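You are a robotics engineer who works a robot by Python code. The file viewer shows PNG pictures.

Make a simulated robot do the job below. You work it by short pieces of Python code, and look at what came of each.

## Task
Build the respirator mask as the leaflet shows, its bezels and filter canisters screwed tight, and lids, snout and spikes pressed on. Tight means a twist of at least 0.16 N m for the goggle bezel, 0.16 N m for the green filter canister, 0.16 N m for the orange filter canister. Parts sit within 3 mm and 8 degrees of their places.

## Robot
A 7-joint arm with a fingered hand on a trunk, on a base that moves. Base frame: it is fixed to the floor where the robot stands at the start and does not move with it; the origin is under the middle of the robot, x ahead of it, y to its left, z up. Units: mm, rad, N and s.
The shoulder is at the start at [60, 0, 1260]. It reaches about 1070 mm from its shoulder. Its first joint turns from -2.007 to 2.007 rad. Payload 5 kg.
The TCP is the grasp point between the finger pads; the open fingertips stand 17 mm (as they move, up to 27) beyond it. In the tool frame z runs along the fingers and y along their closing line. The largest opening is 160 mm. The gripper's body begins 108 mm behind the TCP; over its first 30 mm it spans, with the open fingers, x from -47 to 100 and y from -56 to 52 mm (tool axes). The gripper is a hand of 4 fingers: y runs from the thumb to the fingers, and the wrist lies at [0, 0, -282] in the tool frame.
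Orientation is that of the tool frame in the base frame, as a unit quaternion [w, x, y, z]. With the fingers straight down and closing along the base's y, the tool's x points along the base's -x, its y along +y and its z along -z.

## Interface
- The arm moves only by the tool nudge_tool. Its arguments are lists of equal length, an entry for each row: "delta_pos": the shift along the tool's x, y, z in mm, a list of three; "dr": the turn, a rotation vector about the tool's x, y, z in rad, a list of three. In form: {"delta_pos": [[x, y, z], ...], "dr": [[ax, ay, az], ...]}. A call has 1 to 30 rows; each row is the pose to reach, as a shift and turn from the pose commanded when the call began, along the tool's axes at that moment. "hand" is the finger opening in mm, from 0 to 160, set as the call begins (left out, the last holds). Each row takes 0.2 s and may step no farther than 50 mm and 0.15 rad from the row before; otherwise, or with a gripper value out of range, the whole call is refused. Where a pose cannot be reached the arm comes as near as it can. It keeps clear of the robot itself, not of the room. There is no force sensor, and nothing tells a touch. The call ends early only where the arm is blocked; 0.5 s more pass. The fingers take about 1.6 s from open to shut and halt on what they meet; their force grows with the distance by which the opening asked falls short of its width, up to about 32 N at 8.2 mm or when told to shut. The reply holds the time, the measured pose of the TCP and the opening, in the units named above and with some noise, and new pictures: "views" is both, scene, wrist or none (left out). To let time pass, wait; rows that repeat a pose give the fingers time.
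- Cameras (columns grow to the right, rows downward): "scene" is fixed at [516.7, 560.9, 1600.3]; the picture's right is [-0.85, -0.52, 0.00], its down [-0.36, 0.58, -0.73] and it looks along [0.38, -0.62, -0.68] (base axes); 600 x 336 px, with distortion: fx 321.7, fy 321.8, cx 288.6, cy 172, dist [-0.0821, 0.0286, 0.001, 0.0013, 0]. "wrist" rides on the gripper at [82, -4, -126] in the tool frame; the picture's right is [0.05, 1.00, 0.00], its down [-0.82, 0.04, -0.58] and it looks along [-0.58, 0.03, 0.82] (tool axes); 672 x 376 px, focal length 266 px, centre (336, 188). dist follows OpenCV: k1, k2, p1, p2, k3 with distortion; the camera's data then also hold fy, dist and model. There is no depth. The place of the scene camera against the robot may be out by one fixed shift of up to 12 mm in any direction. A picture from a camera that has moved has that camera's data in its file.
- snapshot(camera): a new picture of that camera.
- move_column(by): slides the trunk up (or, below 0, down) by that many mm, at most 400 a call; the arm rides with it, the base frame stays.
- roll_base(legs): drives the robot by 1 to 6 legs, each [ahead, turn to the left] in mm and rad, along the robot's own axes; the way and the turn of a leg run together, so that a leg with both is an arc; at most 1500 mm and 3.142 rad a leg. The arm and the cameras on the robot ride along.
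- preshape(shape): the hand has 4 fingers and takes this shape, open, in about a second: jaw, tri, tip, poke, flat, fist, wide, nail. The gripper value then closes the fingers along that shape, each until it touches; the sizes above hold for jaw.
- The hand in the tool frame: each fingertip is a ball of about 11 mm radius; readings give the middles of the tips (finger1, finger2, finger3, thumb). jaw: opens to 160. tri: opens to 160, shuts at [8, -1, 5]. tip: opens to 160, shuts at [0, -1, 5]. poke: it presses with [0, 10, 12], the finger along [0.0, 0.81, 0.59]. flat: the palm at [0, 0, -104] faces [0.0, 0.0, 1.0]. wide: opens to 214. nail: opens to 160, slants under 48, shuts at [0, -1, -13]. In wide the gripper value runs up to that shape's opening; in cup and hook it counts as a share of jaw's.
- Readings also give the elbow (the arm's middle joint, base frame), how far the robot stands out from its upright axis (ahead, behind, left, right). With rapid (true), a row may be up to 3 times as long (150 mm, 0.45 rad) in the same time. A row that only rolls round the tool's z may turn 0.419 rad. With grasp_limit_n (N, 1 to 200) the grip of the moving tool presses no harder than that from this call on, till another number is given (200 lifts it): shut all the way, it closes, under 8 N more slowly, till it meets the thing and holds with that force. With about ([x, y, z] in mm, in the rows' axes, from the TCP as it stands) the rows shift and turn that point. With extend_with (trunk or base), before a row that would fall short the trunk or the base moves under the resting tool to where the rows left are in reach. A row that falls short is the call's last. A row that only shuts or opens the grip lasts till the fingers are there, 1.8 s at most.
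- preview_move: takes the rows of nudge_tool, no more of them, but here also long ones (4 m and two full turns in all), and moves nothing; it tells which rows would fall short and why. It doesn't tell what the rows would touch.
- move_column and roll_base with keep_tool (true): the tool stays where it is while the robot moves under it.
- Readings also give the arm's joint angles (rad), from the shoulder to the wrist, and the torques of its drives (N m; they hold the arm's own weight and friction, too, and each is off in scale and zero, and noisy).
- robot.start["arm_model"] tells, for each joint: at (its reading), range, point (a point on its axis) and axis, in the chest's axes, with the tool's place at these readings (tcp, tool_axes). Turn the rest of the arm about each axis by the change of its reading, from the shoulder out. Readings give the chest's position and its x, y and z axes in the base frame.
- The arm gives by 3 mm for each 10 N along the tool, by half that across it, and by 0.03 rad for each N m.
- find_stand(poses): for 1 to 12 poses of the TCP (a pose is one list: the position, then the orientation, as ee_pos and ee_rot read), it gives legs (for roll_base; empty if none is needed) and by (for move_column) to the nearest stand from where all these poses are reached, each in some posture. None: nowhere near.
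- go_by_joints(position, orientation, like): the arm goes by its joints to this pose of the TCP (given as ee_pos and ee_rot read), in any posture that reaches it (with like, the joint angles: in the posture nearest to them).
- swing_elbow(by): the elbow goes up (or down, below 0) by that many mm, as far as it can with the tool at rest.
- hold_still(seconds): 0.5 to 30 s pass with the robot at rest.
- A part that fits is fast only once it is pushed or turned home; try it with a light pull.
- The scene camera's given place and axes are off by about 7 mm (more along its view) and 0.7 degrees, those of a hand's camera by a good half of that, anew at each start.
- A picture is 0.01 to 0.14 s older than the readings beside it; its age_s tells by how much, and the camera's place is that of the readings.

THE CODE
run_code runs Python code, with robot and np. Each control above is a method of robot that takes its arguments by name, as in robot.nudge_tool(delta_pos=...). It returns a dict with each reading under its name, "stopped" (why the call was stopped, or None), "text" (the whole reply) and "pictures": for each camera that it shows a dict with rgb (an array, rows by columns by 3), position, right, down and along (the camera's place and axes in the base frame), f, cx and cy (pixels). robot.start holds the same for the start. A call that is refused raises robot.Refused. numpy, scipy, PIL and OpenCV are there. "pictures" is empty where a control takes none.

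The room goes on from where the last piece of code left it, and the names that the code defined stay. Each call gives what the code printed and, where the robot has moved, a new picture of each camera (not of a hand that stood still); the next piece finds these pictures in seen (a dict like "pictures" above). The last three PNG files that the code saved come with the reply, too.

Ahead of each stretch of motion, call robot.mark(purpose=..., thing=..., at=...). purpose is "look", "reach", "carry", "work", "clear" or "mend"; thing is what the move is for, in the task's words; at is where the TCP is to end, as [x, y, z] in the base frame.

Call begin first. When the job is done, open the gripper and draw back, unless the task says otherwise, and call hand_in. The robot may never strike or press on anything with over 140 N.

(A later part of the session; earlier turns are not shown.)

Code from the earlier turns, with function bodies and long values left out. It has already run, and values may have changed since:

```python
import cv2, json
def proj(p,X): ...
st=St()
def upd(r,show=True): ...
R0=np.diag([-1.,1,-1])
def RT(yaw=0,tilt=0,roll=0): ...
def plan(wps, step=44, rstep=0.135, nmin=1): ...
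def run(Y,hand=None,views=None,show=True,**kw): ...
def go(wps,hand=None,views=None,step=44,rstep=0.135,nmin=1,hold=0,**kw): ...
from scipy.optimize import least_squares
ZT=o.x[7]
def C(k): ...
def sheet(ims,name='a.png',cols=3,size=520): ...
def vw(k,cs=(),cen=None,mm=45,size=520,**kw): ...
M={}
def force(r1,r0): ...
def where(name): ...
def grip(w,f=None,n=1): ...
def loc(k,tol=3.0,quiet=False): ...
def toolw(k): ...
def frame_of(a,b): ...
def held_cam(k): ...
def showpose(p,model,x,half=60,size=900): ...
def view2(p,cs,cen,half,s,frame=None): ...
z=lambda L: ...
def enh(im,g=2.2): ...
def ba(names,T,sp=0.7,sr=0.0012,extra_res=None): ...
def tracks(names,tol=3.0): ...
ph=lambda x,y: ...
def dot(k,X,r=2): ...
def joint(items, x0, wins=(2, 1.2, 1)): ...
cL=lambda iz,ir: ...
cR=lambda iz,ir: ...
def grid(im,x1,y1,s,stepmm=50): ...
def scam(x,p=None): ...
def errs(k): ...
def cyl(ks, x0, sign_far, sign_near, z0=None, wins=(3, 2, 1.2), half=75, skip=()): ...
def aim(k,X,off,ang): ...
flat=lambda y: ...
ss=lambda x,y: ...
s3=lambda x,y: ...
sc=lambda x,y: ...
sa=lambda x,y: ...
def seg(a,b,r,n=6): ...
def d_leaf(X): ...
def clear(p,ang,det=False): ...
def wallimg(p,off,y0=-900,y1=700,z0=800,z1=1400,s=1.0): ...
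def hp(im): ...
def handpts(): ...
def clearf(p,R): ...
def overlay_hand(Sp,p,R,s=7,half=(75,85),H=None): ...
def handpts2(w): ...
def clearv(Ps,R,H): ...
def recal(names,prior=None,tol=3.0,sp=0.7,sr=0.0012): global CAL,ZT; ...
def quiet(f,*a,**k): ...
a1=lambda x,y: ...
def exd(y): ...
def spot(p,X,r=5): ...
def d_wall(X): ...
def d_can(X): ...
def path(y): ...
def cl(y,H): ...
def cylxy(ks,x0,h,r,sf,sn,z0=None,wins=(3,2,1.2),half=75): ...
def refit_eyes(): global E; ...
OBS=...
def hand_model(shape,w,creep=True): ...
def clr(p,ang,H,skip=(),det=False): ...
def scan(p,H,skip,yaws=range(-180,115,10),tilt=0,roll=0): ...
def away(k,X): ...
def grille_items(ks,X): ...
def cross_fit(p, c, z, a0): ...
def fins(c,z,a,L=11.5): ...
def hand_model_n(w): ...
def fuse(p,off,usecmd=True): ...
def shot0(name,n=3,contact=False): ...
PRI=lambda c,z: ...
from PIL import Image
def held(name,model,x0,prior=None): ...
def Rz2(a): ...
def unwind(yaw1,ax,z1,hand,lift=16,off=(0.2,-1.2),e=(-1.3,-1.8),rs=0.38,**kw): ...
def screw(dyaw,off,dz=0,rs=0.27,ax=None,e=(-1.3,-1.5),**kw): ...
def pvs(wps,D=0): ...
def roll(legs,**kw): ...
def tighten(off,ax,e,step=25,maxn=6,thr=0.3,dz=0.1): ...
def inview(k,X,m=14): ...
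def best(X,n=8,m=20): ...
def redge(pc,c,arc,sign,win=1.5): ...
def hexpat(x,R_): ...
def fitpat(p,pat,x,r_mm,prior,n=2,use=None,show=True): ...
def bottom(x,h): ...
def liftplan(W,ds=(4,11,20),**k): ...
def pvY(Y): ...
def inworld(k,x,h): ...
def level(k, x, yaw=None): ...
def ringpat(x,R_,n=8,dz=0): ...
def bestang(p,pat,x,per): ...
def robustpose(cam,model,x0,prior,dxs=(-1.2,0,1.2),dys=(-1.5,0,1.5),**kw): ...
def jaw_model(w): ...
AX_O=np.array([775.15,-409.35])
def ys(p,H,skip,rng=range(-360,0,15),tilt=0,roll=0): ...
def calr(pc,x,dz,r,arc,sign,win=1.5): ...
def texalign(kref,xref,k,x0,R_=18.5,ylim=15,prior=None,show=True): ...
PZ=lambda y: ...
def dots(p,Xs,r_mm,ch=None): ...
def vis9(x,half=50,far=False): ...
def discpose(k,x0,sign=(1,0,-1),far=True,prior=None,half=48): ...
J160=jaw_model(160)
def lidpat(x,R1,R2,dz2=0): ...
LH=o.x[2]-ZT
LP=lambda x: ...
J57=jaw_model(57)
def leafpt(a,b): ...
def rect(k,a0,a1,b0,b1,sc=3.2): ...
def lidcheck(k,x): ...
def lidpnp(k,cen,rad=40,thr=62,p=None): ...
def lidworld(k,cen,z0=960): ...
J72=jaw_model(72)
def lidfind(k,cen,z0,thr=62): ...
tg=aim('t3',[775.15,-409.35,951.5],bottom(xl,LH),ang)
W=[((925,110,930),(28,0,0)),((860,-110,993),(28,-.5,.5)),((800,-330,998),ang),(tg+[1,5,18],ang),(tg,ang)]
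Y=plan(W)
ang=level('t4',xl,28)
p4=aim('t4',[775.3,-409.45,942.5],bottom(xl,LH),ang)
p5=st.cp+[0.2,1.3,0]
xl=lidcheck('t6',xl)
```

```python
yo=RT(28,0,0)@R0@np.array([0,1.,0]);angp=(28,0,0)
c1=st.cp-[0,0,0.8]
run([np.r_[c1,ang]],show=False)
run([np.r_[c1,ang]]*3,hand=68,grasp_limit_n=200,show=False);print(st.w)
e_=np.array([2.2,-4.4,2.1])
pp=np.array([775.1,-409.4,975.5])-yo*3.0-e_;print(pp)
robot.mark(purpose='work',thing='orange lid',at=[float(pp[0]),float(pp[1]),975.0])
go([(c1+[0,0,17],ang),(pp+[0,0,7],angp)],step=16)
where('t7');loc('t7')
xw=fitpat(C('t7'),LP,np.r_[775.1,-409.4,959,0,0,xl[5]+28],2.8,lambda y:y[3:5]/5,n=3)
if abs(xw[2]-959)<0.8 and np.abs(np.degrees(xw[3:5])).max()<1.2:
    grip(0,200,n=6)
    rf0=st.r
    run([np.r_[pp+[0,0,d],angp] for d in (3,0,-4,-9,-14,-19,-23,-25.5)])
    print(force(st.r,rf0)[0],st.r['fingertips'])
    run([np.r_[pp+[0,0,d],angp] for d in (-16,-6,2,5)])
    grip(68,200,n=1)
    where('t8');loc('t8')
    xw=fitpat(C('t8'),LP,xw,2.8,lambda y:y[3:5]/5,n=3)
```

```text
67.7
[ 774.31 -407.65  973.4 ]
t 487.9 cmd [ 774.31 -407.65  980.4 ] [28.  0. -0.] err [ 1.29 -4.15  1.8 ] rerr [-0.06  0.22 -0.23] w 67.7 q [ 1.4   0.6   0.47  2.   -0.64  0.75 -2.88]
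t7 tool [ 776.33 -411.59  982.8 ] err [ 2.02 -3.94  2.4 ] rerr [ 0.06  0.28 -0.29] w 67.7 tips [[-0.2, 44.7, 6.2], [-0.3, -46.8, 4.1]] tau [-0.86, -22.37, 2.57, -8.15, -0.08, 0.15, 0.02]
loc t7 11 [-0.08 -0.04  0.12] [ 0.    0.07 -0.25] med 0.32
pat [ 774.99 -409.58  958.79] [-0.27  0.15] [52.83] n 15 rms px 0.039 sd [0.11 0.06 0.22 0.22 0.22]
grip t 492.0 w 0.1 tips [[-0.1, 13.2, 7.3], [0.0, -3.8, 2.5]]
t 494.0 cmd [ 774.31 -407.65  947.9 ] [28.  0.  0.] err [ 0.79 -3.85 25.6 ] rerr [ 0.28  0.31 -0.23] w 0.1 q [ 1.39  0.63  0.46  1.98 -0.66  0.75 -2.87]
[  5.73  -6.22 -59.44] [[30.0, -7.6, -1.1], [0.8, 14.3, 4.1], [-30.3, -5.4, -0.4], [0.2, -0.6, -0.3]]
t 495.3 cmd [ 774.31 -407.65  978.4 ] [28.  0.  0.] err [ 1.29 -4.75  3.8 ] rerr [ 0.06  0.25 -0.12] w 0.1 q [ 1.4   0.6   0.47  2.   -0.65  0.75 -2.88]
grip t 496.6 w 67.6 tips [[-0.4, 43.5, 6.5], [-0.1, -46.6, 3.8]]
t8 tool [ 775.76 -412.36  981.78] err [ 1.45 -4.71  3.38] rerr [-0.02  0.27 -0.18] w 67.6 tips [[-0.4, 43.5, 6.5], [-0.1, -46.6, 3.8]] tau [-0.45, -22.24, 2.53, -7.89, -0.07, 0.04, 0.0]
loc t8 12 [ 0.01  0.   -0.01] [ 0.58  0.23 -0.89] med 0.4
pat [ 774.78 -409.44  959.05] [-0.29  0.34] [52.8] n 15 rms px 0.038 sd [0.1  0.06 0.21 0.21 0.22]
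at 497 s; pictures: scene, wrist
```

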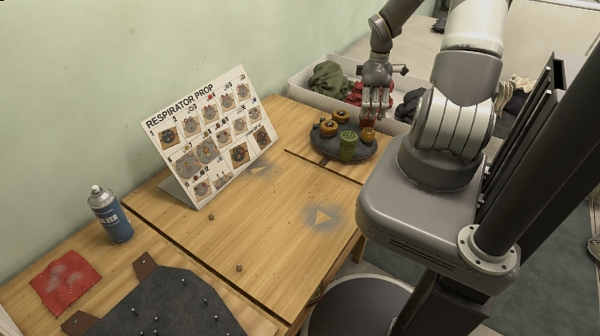

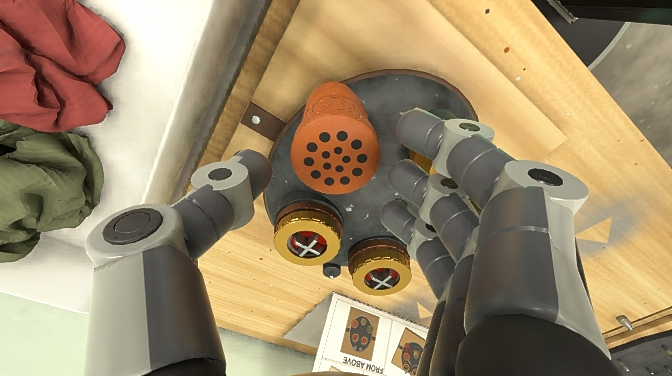

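```python
pg=aim('t8',[774.9,-409.45,959],[0,3.0,1.0],angp);print(pg)
go([(pg,angp)],step=12,hand=72)
grip(12,6,n=3)
rn0=st.r
xa=lidcheck('t9',np.r_[0,3.2,1.0,0,0,xw[5]-28])
run([np.r_[st.cp+[0,0,d],angp] for d in (1.4,2.9)])
xb=lidcheck('t10',xa);print(force(st.r,rn0)[0])
```

```text
[ 774.27 -407.64  955.5 ]
t 497.7 cmd [ 774.27 -407.64  955.5 ] [28.  0.  0.] err [ 3.03 -3.26  2.2 ] rerr [ 0.06  0.25 -0.12] w 70.9 q [ 1.37  0.65  0.45  2.   -0.67  0.69 -2.84]
grip t 499.1 w 44.1 tips [[0.0, 41.0, 5.6], [0.1, -35.4, 3.5]]
pat [-0.61  3.86  1.58] [-0.33  0.14] [25.03] n 15 rms px 0.032 sd [0.11 0.01 0.16 0.16 0.16]
top [ 774.94 -409.5   958.91] bottom [ 774.86 -409.61  940.93] lean deg [0.25 0.34]
F [-0.5  2.5  0.2] tool [ 777.27 -412.63  957.32] cmd [ 774.27 -407.64  955.5 ] w 44.1
t 499.7 cmd [ 774.27 -407.64  958.4 ] [28.  0.  0.] err [ 2.73 -5.56 -0.8 ] rerr [ 0.06  0.25 -0.12] w 43.9 q [ 1.38  0.65  0.45  2.   -0.67  0.7  -2.84]
pat [-0.55  3.84  1.06] [-0.24  0.04] [24.97] n 15 rms px 0.031 sd [0.1  0.01 0.15 0.16 0.16]
top [ 775.03 -409.49  959.06] bottom [ 774.97 -409.54  941.07] lean deg [0.18 0.17]
F [-1.4  3.   5.7] tool [ 777.31 -412.62  957.98] cmd [ 774.27 -407.64  958.4 ] w 43.9
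[-0.98  0.42  5.52]
at 500 s; pictures: scene, wrist
```

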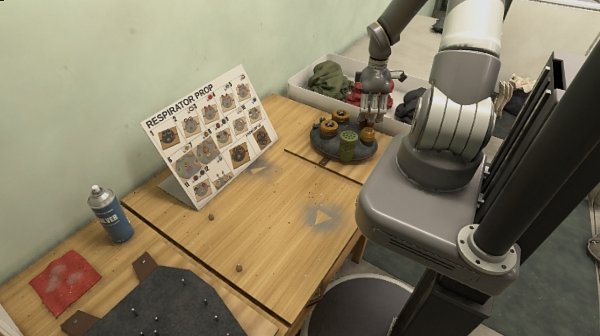

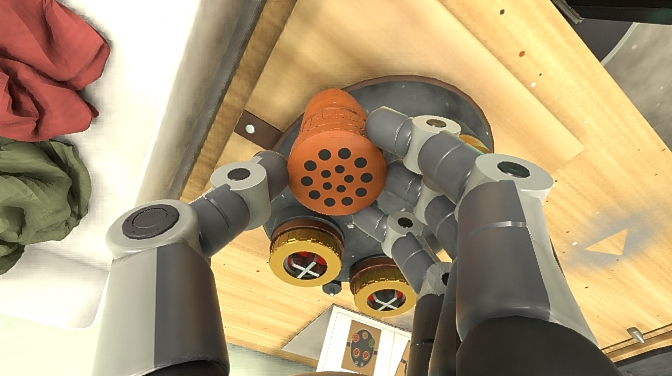

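```python
run([np.r_[st.cp-yo*1.5+[0,0,0.4],angp]])
xc=lidcheck('t11',xb);print(force(st.r,rn0)[0])
SA=np.array([1016.5,174,850]);SB=np.array([846,261,850])
ka=best(SA,9,25);kb=best(SB,9,25);print(ka,kb)
sheet([vw(k,cen=SA,mm=20,size=420) for k in ka[:8]]+[vw(k,cen=SB,mm=20,size=420) for k in kb[:8]],cols=4,size=420)
```

```text
t 500.3 cmd [ 774.97 -408.96  958.8 ] [28.  0.  0.] err [ 2.23 -4.64 -0.8 ] rerr [ 0.06  0.25 -0.12] w 43.6 q [ 1.38  0.65  0.45  2.   -0.67  0.7  -2.84]
pat [-0.48  4.22  0.45] [-0.46  0.07] [25.] n 15 rms px 0.029 sd [0.1  0.01 0.15 0.16 0.16]
top [ 774.95 -409.43  958.89] bottom [ 774.91 -409.54  940.91] lean deg [0.13 0.35]
F [-0.2  0.3  4.8] tool [ 777.34 -412.94  958.43] cmd [ 774.97 -408.96  958.8 ] w 43.6
[ 0.3  -2.21  4.57]
['p2', 'p1', 'c2', 'c4', 'c1', 't2', 'r2', 'r0', 't3'] ['t2', 't3', 'n2', 't1', 'k4', 'n1', 'k1', 'p1', 'm2']
at 500 s; pictures: scene, wrist, a.png
```

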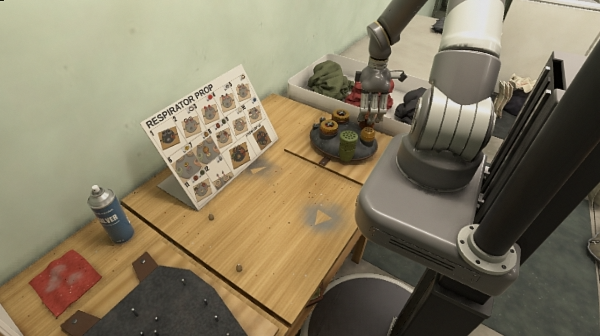

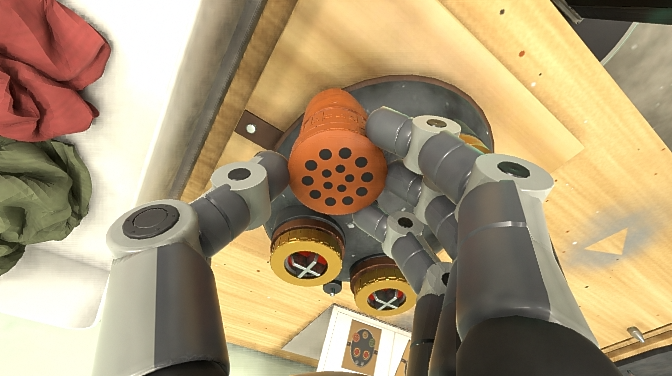

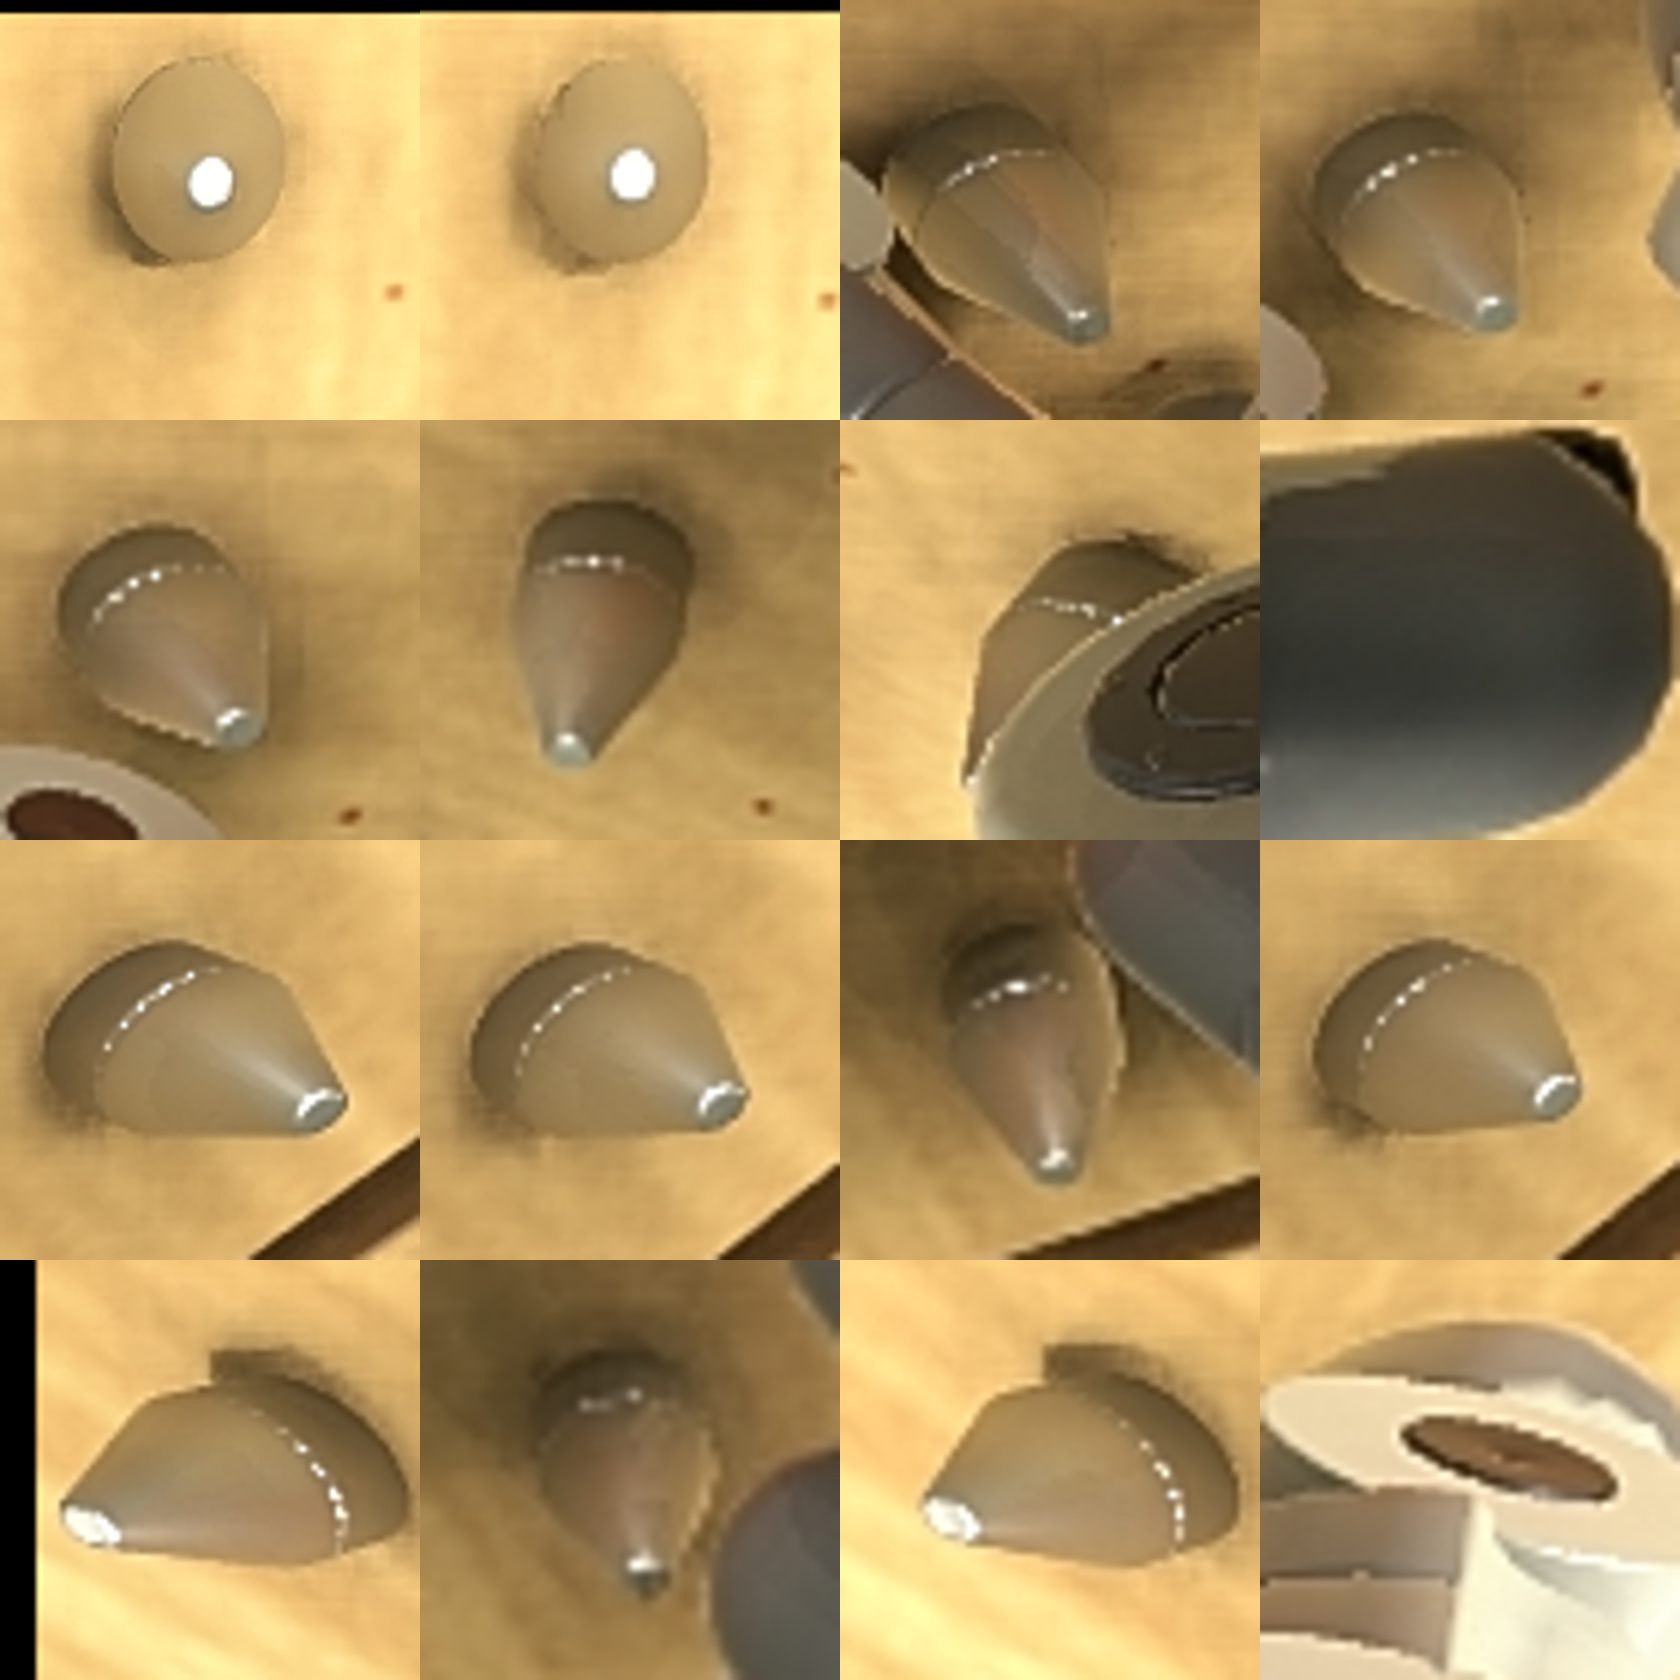

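```python
def spike_items(ks,off):
    it=[]
    for k in ks:
        aw=away(k,off)+180;d=np.hypot(*(C(k)['position'][:2]-off[:2]))
        if d>50:
            it.append((k,lambda y:np.r_[y[0],y[1],ZT,y[2]],[(aw-70,aw+70)],0))
        it.append((k,lambda y:np.r_[y[0],y[1],y[3],y[4]],None if d<50 else [(aw+100,aw+260)],0))
    return it
kA=['p2','p1','c2','c4','c1','t2','t1','t3','r3'];kB=['t1','t2','t3','n2','k4','k1','p1']
# rough tip by the bright spot
yA=joint(spike_items(kA,SA),[1016.5,174,8.1,866,2.0],wins=(3,2,1.3))
yB=joint(spike_items(kB,SB),[846,261,8.1,866,2.0],wins=(3,2,1.3))
def spc(y,hs=9): return [np.r_[y[0],y[1],ZT,y[2]],np.r_[y[0],y[1],ZT+hs,y[2]],np.r_[y[0],y[1],y[3],y[4]]]
sheet([vw(k,spc(yA),cen=SA,mm=20,size=420) for k in ['p2','c4','t2','r3']]+[vw(k,spc(yB),cen=SB,mm=20,size=420) for k in ['t1','t2','n2','k4']],cols=4,size=420)
```

```text
[1016.61  172.93    9.23  871.54    2.42] inl 0.43 [36, 49, 18, 25, 22, 16, 21, 13, 23, 24, 24, 11, 21, 9, 18, 0]
[846.78 259.34   7.65 869.51   3.16] inl 0.76 [28, 5, 28, 17, 28, 8, 25, 31, 28, 0, 28, 0, 7, 4]
at 500 s; pictures: a.png
```

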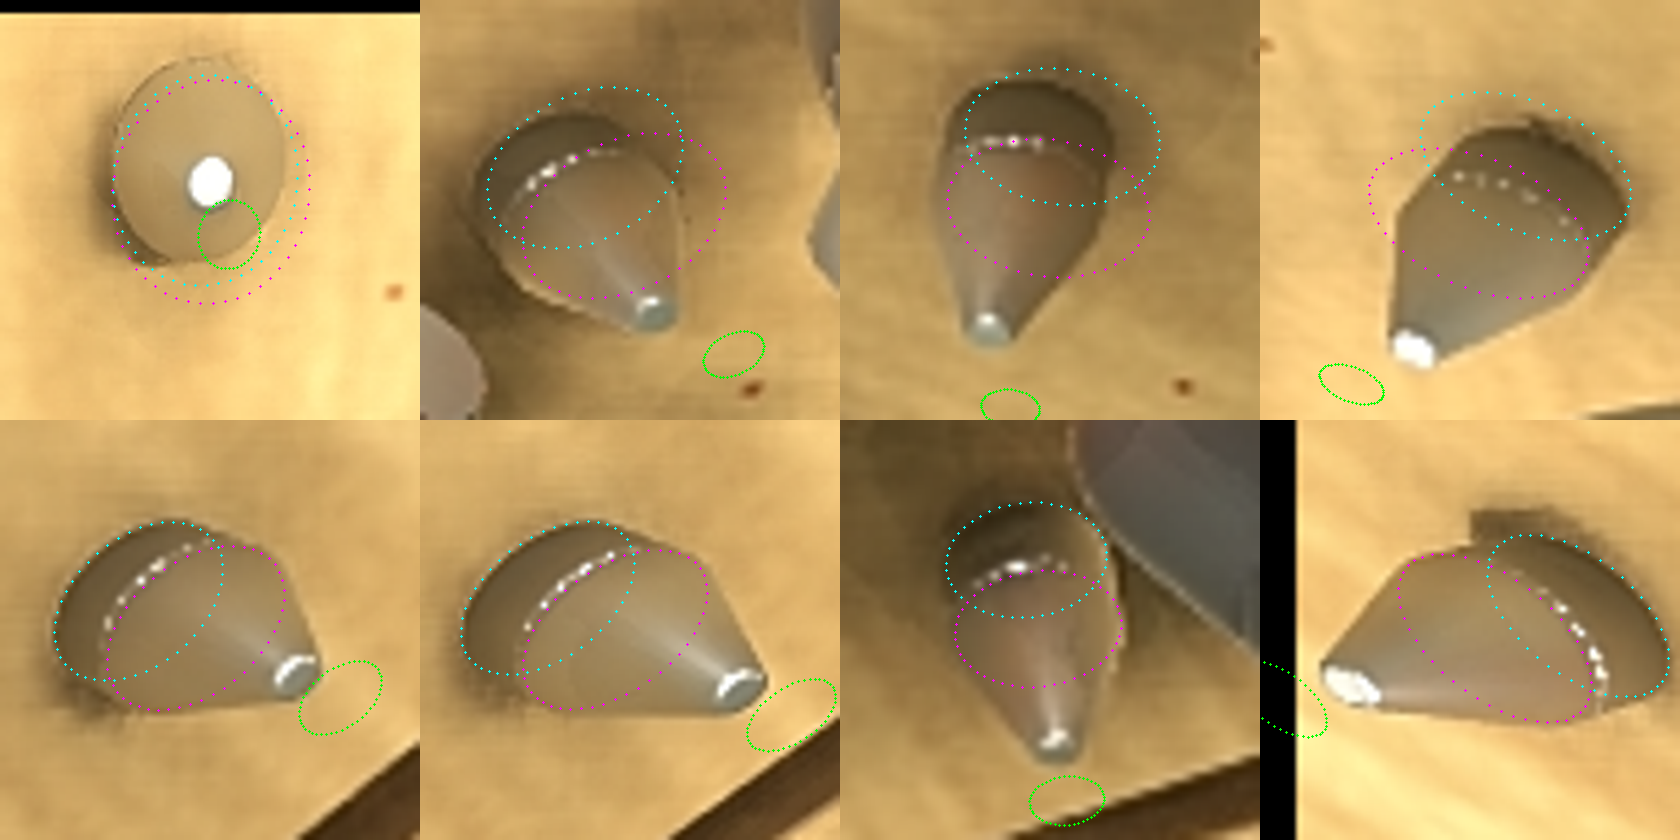

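```python
from scipy.spatial import ConvexHull
TH=np.linspace(0,2*np.pi,72,endpoint=False)
def spike_pts(x,sh):
    r0_,hs,ht,rt=sh;F=frame_of(x[3],x[4])
    L=np.vstack([np.c_[r_*np.cos(TH),r_*np.sin(TH),np.full(len(TH),h_)] for r_,h_ in((r0_,0),(r0_,hs),(rt,ht))])
    return x[:3]+L@F.T
def sil_edges(p,x,sh,win,minc=4,mask=None):
    uv=proj(p,spike_pts(x,sh));H_=uv[ConvexHull(uv).vertices];H_=np.vstack([H_,H_[:1]])
    L=np.r_[0,np.cumsum(np.linalg.norm(np.diff(H_,axis=0),axis=1))];t=np.arange(0,L[-1],1.0)
    at=lambda t:np.c_[np.interp(t%L[-1],L,H_[:,0]),np.interp(t%L[-1],L,H_[:,1])]
    P=at(t);T=at(t+0.7)-at(t-0.7);T/=np.linalg.norm(T,axis=1)[:,None];Nn=np.c_[T[:,1],-T[:,0]];Nn*=np.sign(((P-uv.mean(0))*Nn).sum(1))[:,None]
    ss=np.arange(-win-0.75,win+0.76,0.25);im=p['rgb'].astype(np.float32);prof=0
    for o_ in(-0.7,0,0.7):
        Q=(P[:,None]+Nn[:,None]*ss[None,:,None]+T[:,None]*o_).astype(np.float32);prof=prof+cv2.remap(im,Q[...,0],Q[...,1],cv2.INTER_CUBIC)/3
    G_=np.linalg.norm(prof[:,4:]-prof[:,:-4],axis=2)/1.73;sg=ss[2:-2];out=[]
    for i in range(len(P)):
        j=G_[i].argmax()
        if j in(0,len(sg)-1) or G_[i,j]<minc: continue
        if mask is not None and not mask(P[i]): continue
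        a,b,d=G_[i,j-1:j+2];out.append(np.r_[P[i]+Nn[i]*(sg[j]+0.125*(a-d)/(a-2*b+d-1e-9)),Nn[i]])
    return np.array(out).reshape(-1,4)
def sil_res(p,x,sh,E_):
    uv=proj(p,spike_pts(x,sh));eq=ConvexHull(uv).equations
    return (E_[:,:2]@eq[:,:2].T+eq[:,2]).max(1)
def sil_show(p,x,sh,half=26,size=520,E_=None):
    uv=proj(p,spike_pts(x,sh));c=uv.mean(0);u0,v0=int(c[0]-half),int(c[1]-half);sc=size/(2*half)
    im=np.array(Image.fromarray(p['rgb']).crop((u0,v0,u0+2*half,v0+2*half)).resize((size,size),Image.BICUBIC))
    q=((uv-[u0,v0]+0.5)*sc-0.5)
    for i,a in enumerate(q[::2]): cv2.circle(im,tuple(int(round(v)) for v in a),1,[(0,255,255),(255,0,255),(0,255,0)][i//36],-1)
    if E_ is not None:
        for a in((E_[:,:2]-[u0,v0]+0.5)*sc-0.5): cv2.circle(im,tuple(int(round(v)) for v in a),1,(255,0,0),-1)
    return im
kA=['p2','p1','c4','c1','t2','t1','t3','r3'];kB=['t1','t2','t3','n2','k4','p1']
y=np.r_[1015.6,174.6,846.8,259.4,7.8,8.3,23,2.0]
for w_ in(2.5,1.6,1.2):
    it=[(C(k),0) for k in kA]+[(C(k),2) for k in kB]
    Es=[sil_edges(p,np.r_[y[i:i+2],ZT,0,0],y[4:],w_) for p,i in it]
    o=least_squares(lambda y:np.concatenate([sil_res(p,np.r_[y[i:i+2],ZT,0,0],y[4:],E_) for (p,i),E_ in zip(it,Es)]),y,loss='cauchy',f_scale=0.3);y=o.x
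print(y,(abs(o.fun)<0.4).mean());SH=y[4:].copy();spA=y[:2].copy();spB=y[2:4].copy()
sheet([sil_show(C(k),np.r_[spA,ZT,0,0],SH,size=420) for k in ['p2','c4','t2','r3']]+[sil_show(C(k),np.r_[spB,ZT,0,0],SH,size=420) for k in ['t1','t2','n2','k4']],cols=4,size=420)
```

```text
[1015.49  172.95  846.75  259.39    7.83    9.8    23.09    2.28] 0.5928500496524329
at 500 s; pictures: a.png
```

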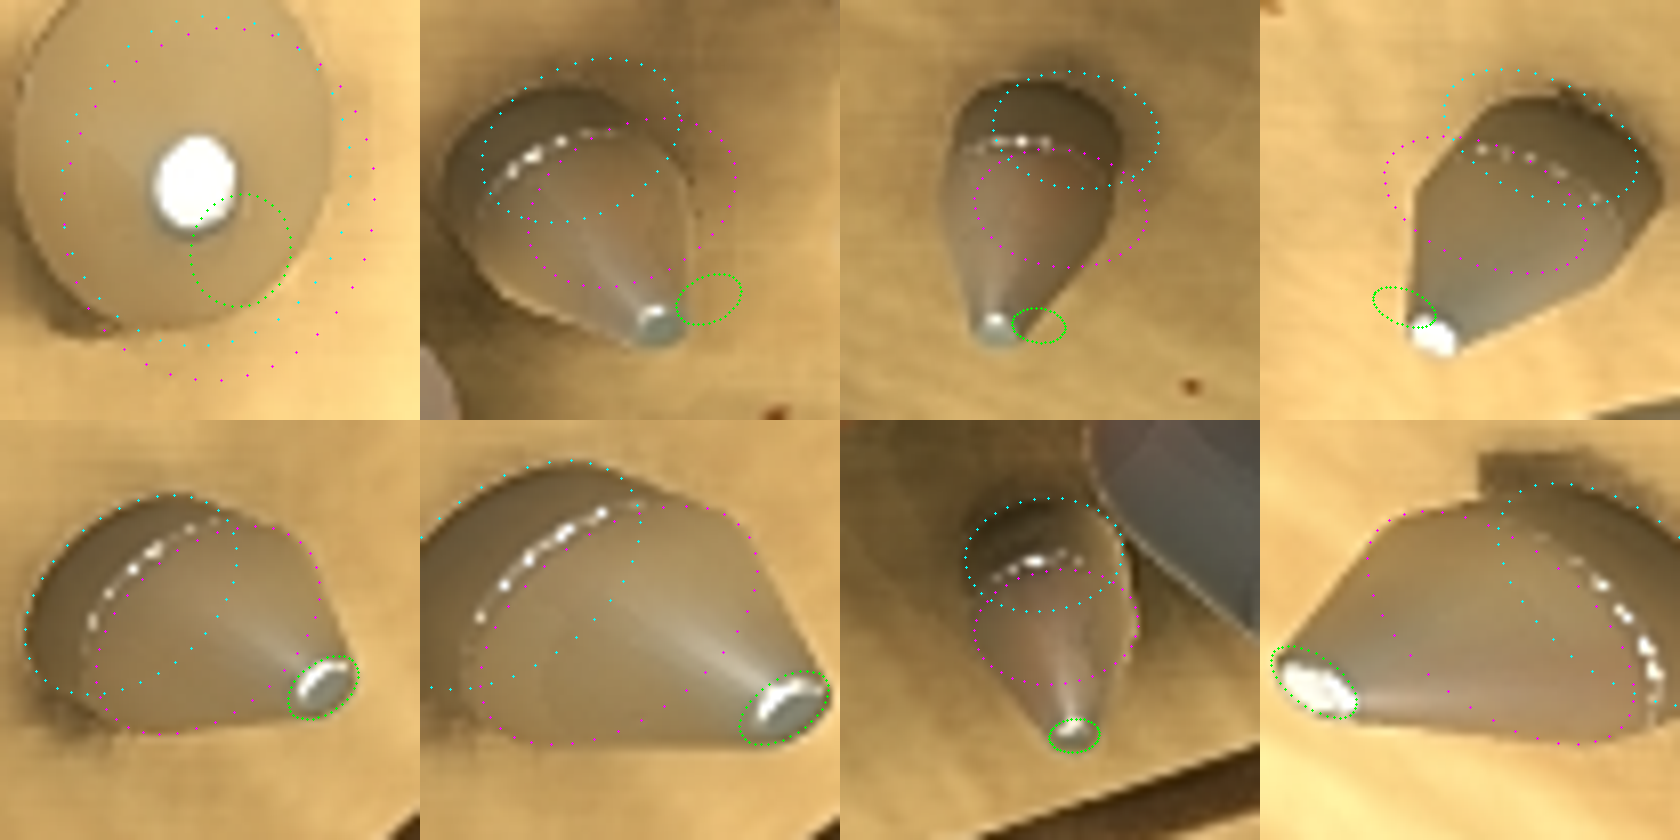

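```python
y=np.r_[1017.0,169.7,spB,SH]
for w_ in(2.5,1.6,1.2):
    it=[(C(k),0) for k in kA]+[(C(k),2) for k in kB]
    Es=[sil_edges(p,np.r_[y[i:i+2],ZT,0,0],y[4:],w_) for p,i in it]
    o=least_squares(lambda y:np.concatenate([sil_res(p,np.r_[y[i:i+2],ZT,0,0],y[4:],E_) for (p,i),E_ in zip(it,Es)]),y,loss='cauchy',f_scale=0.3);y=o.x
print(y,(abs(o.fun)<0.4).mean());SH=y[4:].copy();spA=y[:2].copy();spB=y[2:4].copy()
OBS['spikeA']=(*spA,8,864);OBS['spikeB']=(*spB,8,864);OBS['lidO_on']=(774.95,-409.45,29,959)
pL=M['pinL'];pR=M['pinR']
kp=best(pL[:3],40,20)
ims=[sil_show(C(k),np.r_[spA,ZT,0,0],SH,size=420) for k in ['p2','c4','t2','r3']]
print(kp)
ims+=[vw(k,[pL,np.r_[pL[:2],913.5,2.9]],mm=22,size=420) for k in kp[:12]]
sheet(ims,cols=4,size=420)
```

```text
[1017.69  170.25  846.79  259.37    7.89    9.96   23.34    2.17] 0.6949524506217996
['i9', 'j10', 'j8', 'i10', 'j5', 'j11', 'i22', 'j9', 'i20', 'j4', 'j7', 'j6', 'e11', 'i17', 'j12', 'i15', 'i23', 'd9', 'h2', 'h3', 'c7', 'c6', 'b3', 'q1', 'e9', 'i11', 'i18', 'd7', 'b1', 'i13', 'i19', 'm10', 'i14', 'h1', 'm8', 'm5', 'c5', 'i12', 'm4', 'i8']
at 500 s; pictures: a.png
```

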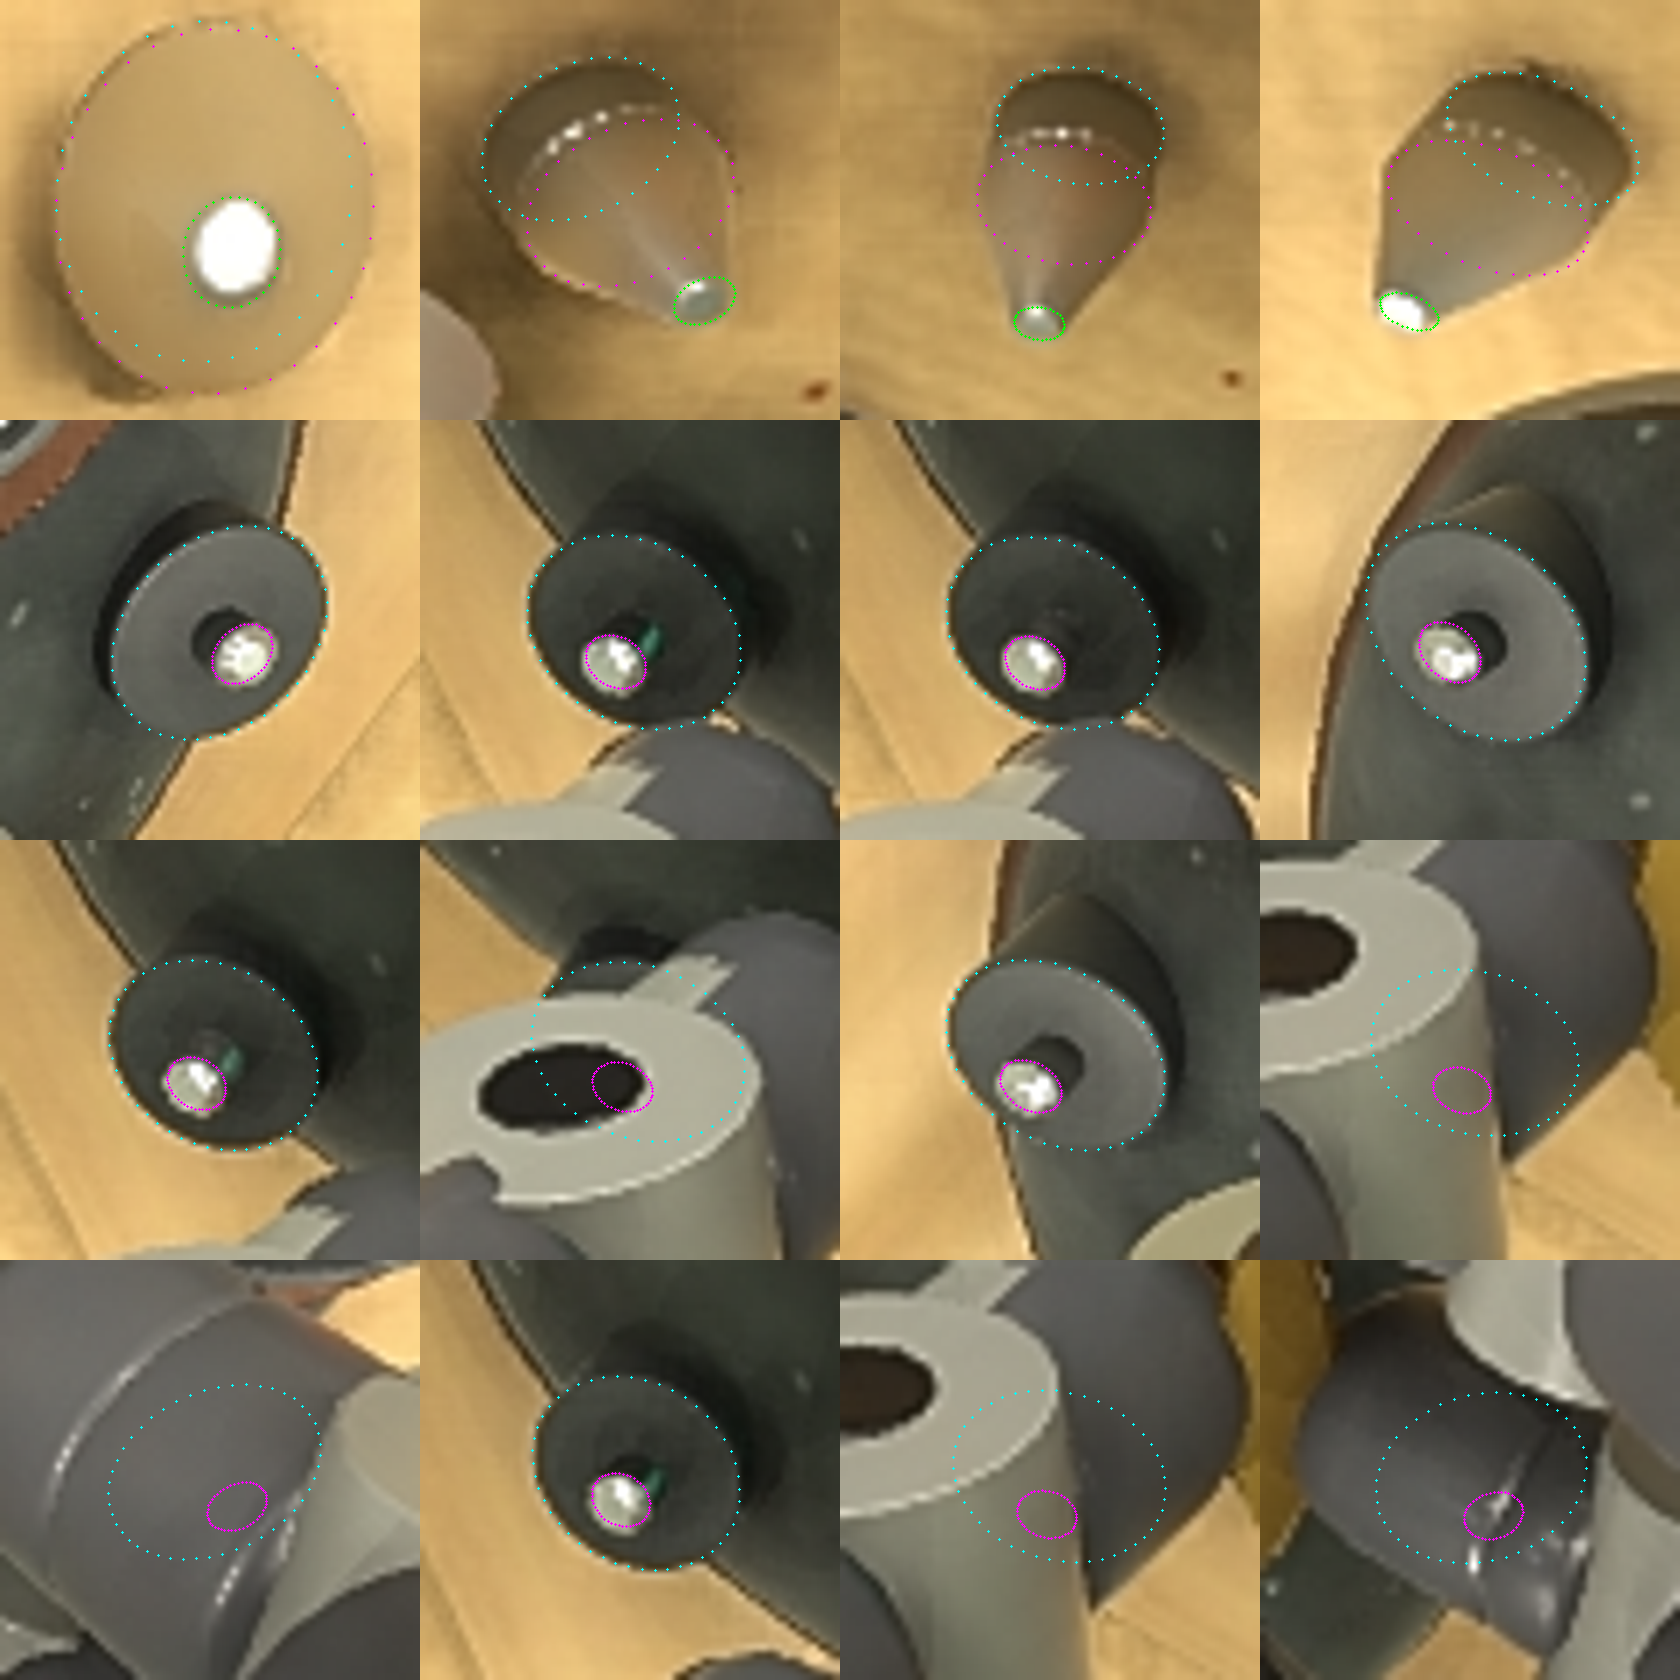

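```python
T28=hand_model('tip',28);T16=hand_model('tip',16);J28=jaw_model(28)
O0=dict(OBS)
def ys2(p,H,skip,rng,t=0,r=0): print([(y,)+clr(p,(y,t,r),H,skip=skip) for y in rng])
OBS['spR']=(*pR[:2],8,918);OBS['spR_t']=(*pR[:2],4,931)
print('pinL tip');ys2((*pL[:2],923),T28,('pinL',),range(-240,60,10))
print('pinL jaw');ys2((*pL[:2],923),J28,('pinL',),range(-240,60,10))
OBS.pop('spR');OBS.pop('spR_t');OBS['spL']=(*pL[:2],8,918);OBS['spL_t']=(*pL[:2],4,931)
print('pinR tip');ys2((*pR[:2],923),T28,('pinR',),range(-240,60,10))
print('pinR jaw');ys2((*pR[:2],923),J28,('pinR',),range(-240,60,10))
OBS.pop('spL');OBS.pop('spL_t')
print('A');ys2((*spA,857.5),hand_model('tip',34),('spikeA',),range(-120,100,15))
print('B');ys2((*spB,857.5),hand_model('tip',34),('spikeB',),range(-120,100,15))
```

```text
pinL tip
[(-240, -10.5, 'f1-neckR'), (-230, -5.7, 'f1-neckR'), (-220, -8.1, 'f3-neckR'), (-210, -10.5, 'f3-neckR'), (-200, -5.4, 'f3-neckR'), (-190, -0.7, 'f2-spR_t'), (-180, -1.1, 'f2-spR_t'), (-170, 1.9, 'f2-spR_t'), (-160, 6.2, 'th-neckL'), (-150, 0.1, 'th-neckL'), (-140, -5.3, 'th-neckL'), (-130, -9.2, 'th-neckL'), (-120, -11.4, 'th-neckL'), (-110, -12.4, 'th-neckL'), (-100, -11.5, 'th-neckL'), (-90, -9.3, 'th-neckL'), (-80, -5.5, 'th-neckL'), (-70, -0.2, 'th-neckL'), (-60, 5.9, 'th-neckL'), (-50, 9.6, 'th-neckR'), (-40, 9.9, 'th-neckR'), (-30, 8.5, 'th-spR'), (-20, 5.0, 'th-spR_t'), (-10, 2.8, 'th-spR_t'), (0, 2.6, 'th-spR_t'), (10, 4.4, 'th-spR_t'), (20, 7.7, 'th-spR'), (30, 2.0, 'f2-ringL'), (40, -5.1, 'f2-neckL'), (50, -10.7, 'f2-neckL')]
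pinL jaw
[(-240, -12.0, 'f3-neckL'), (-230, -12.0, 'f3-neckL'), (-220, -10.5, 'f3-ringL'), (-210, -5.5, 'f3-ringL'), (-200, 0.6, 'f3-neckR'), (-190, -0.7, 'f2-spR_t'), (-180, -1.1, 'f2-spR_t'), (-170, 1.9, 'f2-spR_t'), (-160, -0.6, 'f3-spR_t'), (-150, -6.9, 'f3-spR_t'), (-140, -9.5, 'f3-spR_t'), (-130, -9.2, 'th-neckL'), (-120, -11.4, 'th-neckL'), (-110, -12.4, 'th-neckL'), (-100, -11.5, 'th-neckL'), (-90, -9.3, 'th-neckL'), (-80, -5.5, 'th-neckL'), (-70, -0.2, 'th-neckL'), (-60, 5.9, 'th-neckL'), (-50, 9.6, 'th-neckR'), (-40, 9.9, 'th-neckR'), (-30, 7.9, 'f1-ringL'), (-20, 1.1, 'f1-ringL'), (-10, -5.2, 'f1-ringL'), (0, -10.5, 'f1-ringL'), (10, -12.0, 'f1-neckL'), (20, -12.0, 'f1-neckL'), (30, -12.0, 'f1-neckL'), (40, -12.0, 'f1-neckL'), (50, -12.0, 'f1-neckL')]
pinR tip
[(-240, -11.4, 'f2-neckR'), (-230, -6.9, 'f2-neckR'), (-220, 0.1, 'f2-neckR'), (-210, 6.4, 'f2-ringR'), (-200, 5.0, 'th-spL_t'), (-190, 2.8, 'th-spL_t'), (-180, 2.6, 'th-spL_t'), (-170, 4.4, 'th-spL_t'), (-160, 7.7, 'th-spL'), (-150, 10.5, 'th-neckL'), (-140, 9.7, 'th-neckL'), (-130, 7.0, 'th-neckR'), (-120, 1.0, 'th-neckR'), (-110, -4.6, 'th-neckR'), (-100, -8.8, 'th-neckR'), (-90, -11.3, 'th-neckR'), (-80, -12.7, 'th-neckR'), (-70, -12.1, 'th-neckR'), (-60, -9.9, 'th-neckR'), (-50, -6.6, 'th-neckR'), (-40, -1.5, 'th-neckR'), (-30, 4.6, 'th-neckR'), (-20, 2.9, 'f2-spL_t'), (-10, -0.7, 'f2-spL_t'), (0, -1.1, 'f2-spL_t'), (10, -3.0, 'f1-neckL'), (20, -10.5, 'f1-neckL'), (30, -10.1, 'f1-neckL'), (40, -3.4, 'f3-neckL'), (50, -10.5, 'f3-neckL')]
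pinR jaw
[(-240, -12.0, 'f3-neckR'), (-230, -12.0, 'f3-neckR'), (-220, -12.0, 'f3-neckR'), (-210, -12.0, 'f3-neckR'), (-200, -12.0, 'f3-neckR'), (-190, -10.5, 'f3-ringR'), (-180, -6.8, 'f3-ringR'), (-170, -0.6, 'f3-ringR'), (-160, 6.0, 'f3-ringR'), (-150, 10.5, 'th-neckL'), (-140, 9.7, 'th-neckL'), (-130, 7.0, 'th-neckR'), (-120, 1.0, 'th-neckR'), (-110, -4.6, 'th-neckR'), (-100, -8.8, 'th-neckR'), (-90, -11.3, 'th-neckR'), (-80, -12.7, 'th-neckR'), (-70, -12.1, 'th-neckR'), (-60, -9.9, 'th-neckR'), (-50, -8.4, 'f1-spL_t'), (-40, -8.3, 'f1-spL_t'), (-30, -2.2, 'f1-spL_t'), (-20, 2.9, 'f2-spL_t'), (-10, -0.7, 'f2-spL_t'), (0, -1.1, 'f2-spL_t'), (10, 0.1, 'f1-neckL'), (20, -4.3, 'f1-ringR'), (30, -10.0, 'f1-ringR'), (40, -11.6, 'f1-neckR'), (50, -12.0, 'f1-neckR')]
A
[(-120, -13.0, 'f1-leaf'), (-105, -10.2, 'f3-leaf'), (-90, -10.8, 'f3-leaf'), (-75, -13.9, 'f3-leaf'), (-60, 6.1, 'f3-leaf'), (-45, 17.3, 'f1-board2'), (-30, 9.3, 'f1-board2'), (-15, 7.8, 'f1-board2'), (0, 8.7, 'f3-board2'), (15, 7.9, 'f3-board2'), (30, 11.9, 'f3-board2'), (45, 20.2, 'th-leaf'), (60, 16.2, 'th-leaf'), (75, 13.8, 'th-leaf'), (90, 13.1, 'th-leaf')]
B
[(-120, 29.9, 'th-board2'), (-105, 37.4, 'th-board2'), (-90, 14.2, 'f1-board2'), (-75, 6.0, 'f1-board2'), (-60, 6.0, 'f1-board2'), (-45, 6.0, 'f1-board2'), (-30, 6.0, 'f1-board2'), (-15, 6.0, 'f1-board2'), (0, 6.0, 'f1-board2'), (15, 6.0, 'f1-board2'), (30, 6.0, 'f1-board2'), (45, 6.0, 'f1-board2'), (60, 6.0, 'f3-board2'), (75, 6.1, 'f3-board2'), (90, 26.5, 'f3-board2')]
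at 500 s; pictures: none, as the robot has not moved
```

```python
ang=(-42,0,0)
tg=np.r_[spA,905]-RT(*ang)@R0@np.array([0,-1,0])-np.array([0.5,-4,0])
print(clr(tg,ang,hand_model('tip',160),det=40),clr(tg,ang,J160,det=40))
robot.mark(purpose='clear',thing='orange lid',at=[float(st.cp[0]),float(st.cp[1]),990.0])
c1=st.cp+yo*1.5-[0,0,2.8]
cp0=st.cp.copy();st.cp=c1.copy()
W=[(c1+[0,0,16],angp),(c1+[3,8,38],angp),((830,-230,1000),(10,0,0)),((950,60,950),(-32,0,0)),(tg+[-12,-8,12],ang),(tg,ang)]
Y=plan(W);st.cp=cp0
cl=[clr(y[:3],y[3:],J72) for y in Y];print(cl)
if min(c_[0] for c_ in cl[2:])>14 and pvY(Y):
    run([np.r_[c1,angp]]*3,hand=72,grasp_limit_n=200,show=False)
    robot.mark(purpose='reach',thing='first spike',at=[float(tg[0]),float(tg[1]),858.0])
    run(Y)
    where('u1');loc('u1')
```

```text
{} {}
[(9.2, 'th-lidO_on'), (20.9, 'th-lidO_on'), (23.1, 'f3-lidG_on'), (24.0, 'f1-lidG_on'), (27.4, 'f1-lidG_on'), (33.7, 'th-lidG_on'), (46.2, 'th-lidG_on'), (72.6, 'th-lidG_on'), (104.6, 'th-lidG_on'), (137.7, 'th-lidG_on'), (139.9, 'f3-leaf'), (119.2, 'f3-leaf'), (98.7, 'f3-leaf'), (71.0, 'f2-spikeA'), (52.5, 'f2-spikeA'), (35.2, 'f3-leaf'), (22.5, 'f3-leaf')]
17 every row is in reach
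t 505.3 cmd [1017.85  174.99  905.  ] [-42.   0.   0.] err [ 1.95 -3.79 -0.4 ] rerr [-0.24  0.34 -0.31] w 71.1 q [-0.17  0.8   0.2   1.82 -0.45  0.65 -0.45]
u1 tool [1019.88  171.78  904.77] err [ 2.02 -3.22 -0.23] rerr [-0.2   0.32 -0.24] w 71.1 tips [[0.1, 47.0, 7.7], [0.1, -47.8, 3.7]] tau [-0.44, -27.22, 1.27, -7.39, 0.03, -0.02, 0.03]
loc u1 20 [-0.06 -0.    0.01] [-0.38  0.23 -0.03] med 0.17
at 505 s; pictures: scene, wrist
```

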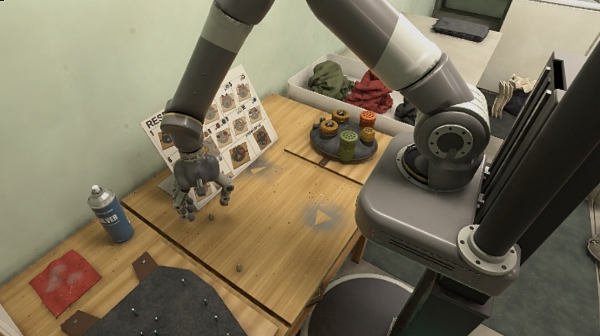

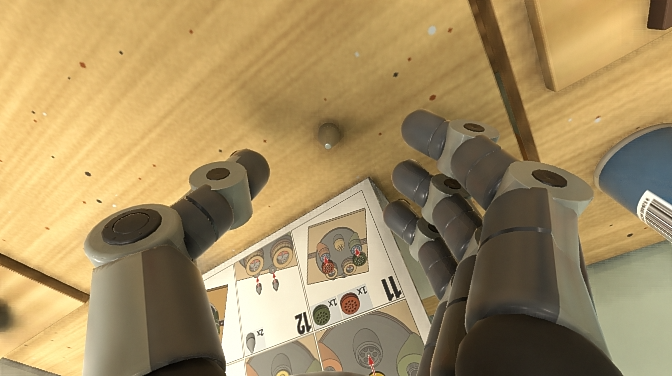

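```python
def spikefit(p,x,free=(0,1),wins=(2,1.4,1.1),mask=None,prior=None,minc=4,lab=''):
    x=np.array(x,float);free=list(free)
    for w_ in wins:
        E_=sil_edges(p,x,SH,w_,minc,mask)
        def res(y):
            z_=x.copy();z_[free]=y
            return np.r_[sil_res(p,z_,SH,E_),prior(z_) if prior else []]
        o=least_squares(res,x[free],loss='cauchy',f_scale=0.3,x_scale=np.array([1,1,1,.03,.03])[free]);x[free]=o.x
    sd=0.3*np.sqrt(np.diag(np.linalg.pinv(o.jac.T@o.jac)))*np.array([1,1,1,57,57])[free]
    print(lab,'spike',x[:3],np.degrees(x[3:]),'n',len(E_),'inl',(abs(o.fun)<0.4).mean().round(2),'sd',sd)
    return x,E_
xs1,E_=spikefit(C('u1'),np.r_[spA,ZT,0,0])
print(min(clr(st.cp+[2,-3,0],ang,jaw_model(w_)) for w_ in (72,100,130,160)))
upd(robot.preshape(shape='tip'))
p3=aim('u1',[*(xs1[:2]+spA)/2,850],[0,-1.0,0],ang);p3[2]=857.9-errs('u1')[0][2];print(p3)
run([np.r_[st.cp+(p3-st.cp)*np.array([min(1,2*f_),min(1,2*f_),f_]),ang] for f_ in (0.08,0.2,0.35,0.5,0.65,0.78,0.88,0.95,1)],hand=34)
where('u2');loc('u2')
xs2,E_=spikefit(C('u2'),xs1);tp,tR=toolw('u2');print('held',(tR@R0).T@(xs2[:3]-tp),tp,st.r['fingertips'])
Image.fromarray(sil_show(C('u2'),xs2,SH,half=60,size=900,E_=E_)).save('a.png')
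```

```text
spike [1017.79  170.02  840.62] [0. 0.] n 70 inl 0.84 sd [0.05 0.06]
(19.4, 'f3-leaf')
t 506.2 p [1019.7  171.   904.7] rot [0.0, 0.36, 0.933, -0.001] w 158.7 stop None q [-0.17  0.79  0.2   1.83 -0.45  0.64 -0.45]
[1016.74  173.97  858.1 ]
t 508.5 cmd [1016.74  173.97  858.1 ] [-42.   0.   0.] err [ 2.76 -3.57  1.4 ] rerr [-0.11  0.04 -0.2 ] w 39.9 q [-0.19  0.89  0.18  1.81 -0.45  0.55 -0.41]
u2 tool [1018.77  170.3   859.48] err [ 2.03 -3.68  1.38] rerr [-0.18  0.18 -0.16] w 39.9 tips [[-0.3, 28.1, 6.0], [0.1, -36.2, 4.0]] tau [-0.41, -27.72, 1.03, -6.43, -0.04, -0.07, 0.02]
loc u2 14 [0.03 0.   0.01] [-1.25 -0.05 -0.54] med 0.13
 spike [1017.83  170.12  840.62] [0. 0.] n 79 inl 0.86 sd [0.05 0.05]
held [  0.38   0.13 -18.28] [1017.52  170.32  858.91] [[30.5, 118.8, -10.1], [-0.3, 28.1, 6.0], [-29.7, 124.0, -15.3], [0.1, -36.2, 4.0]]
at 508 s; pictures: scene, wrist, a.png
```

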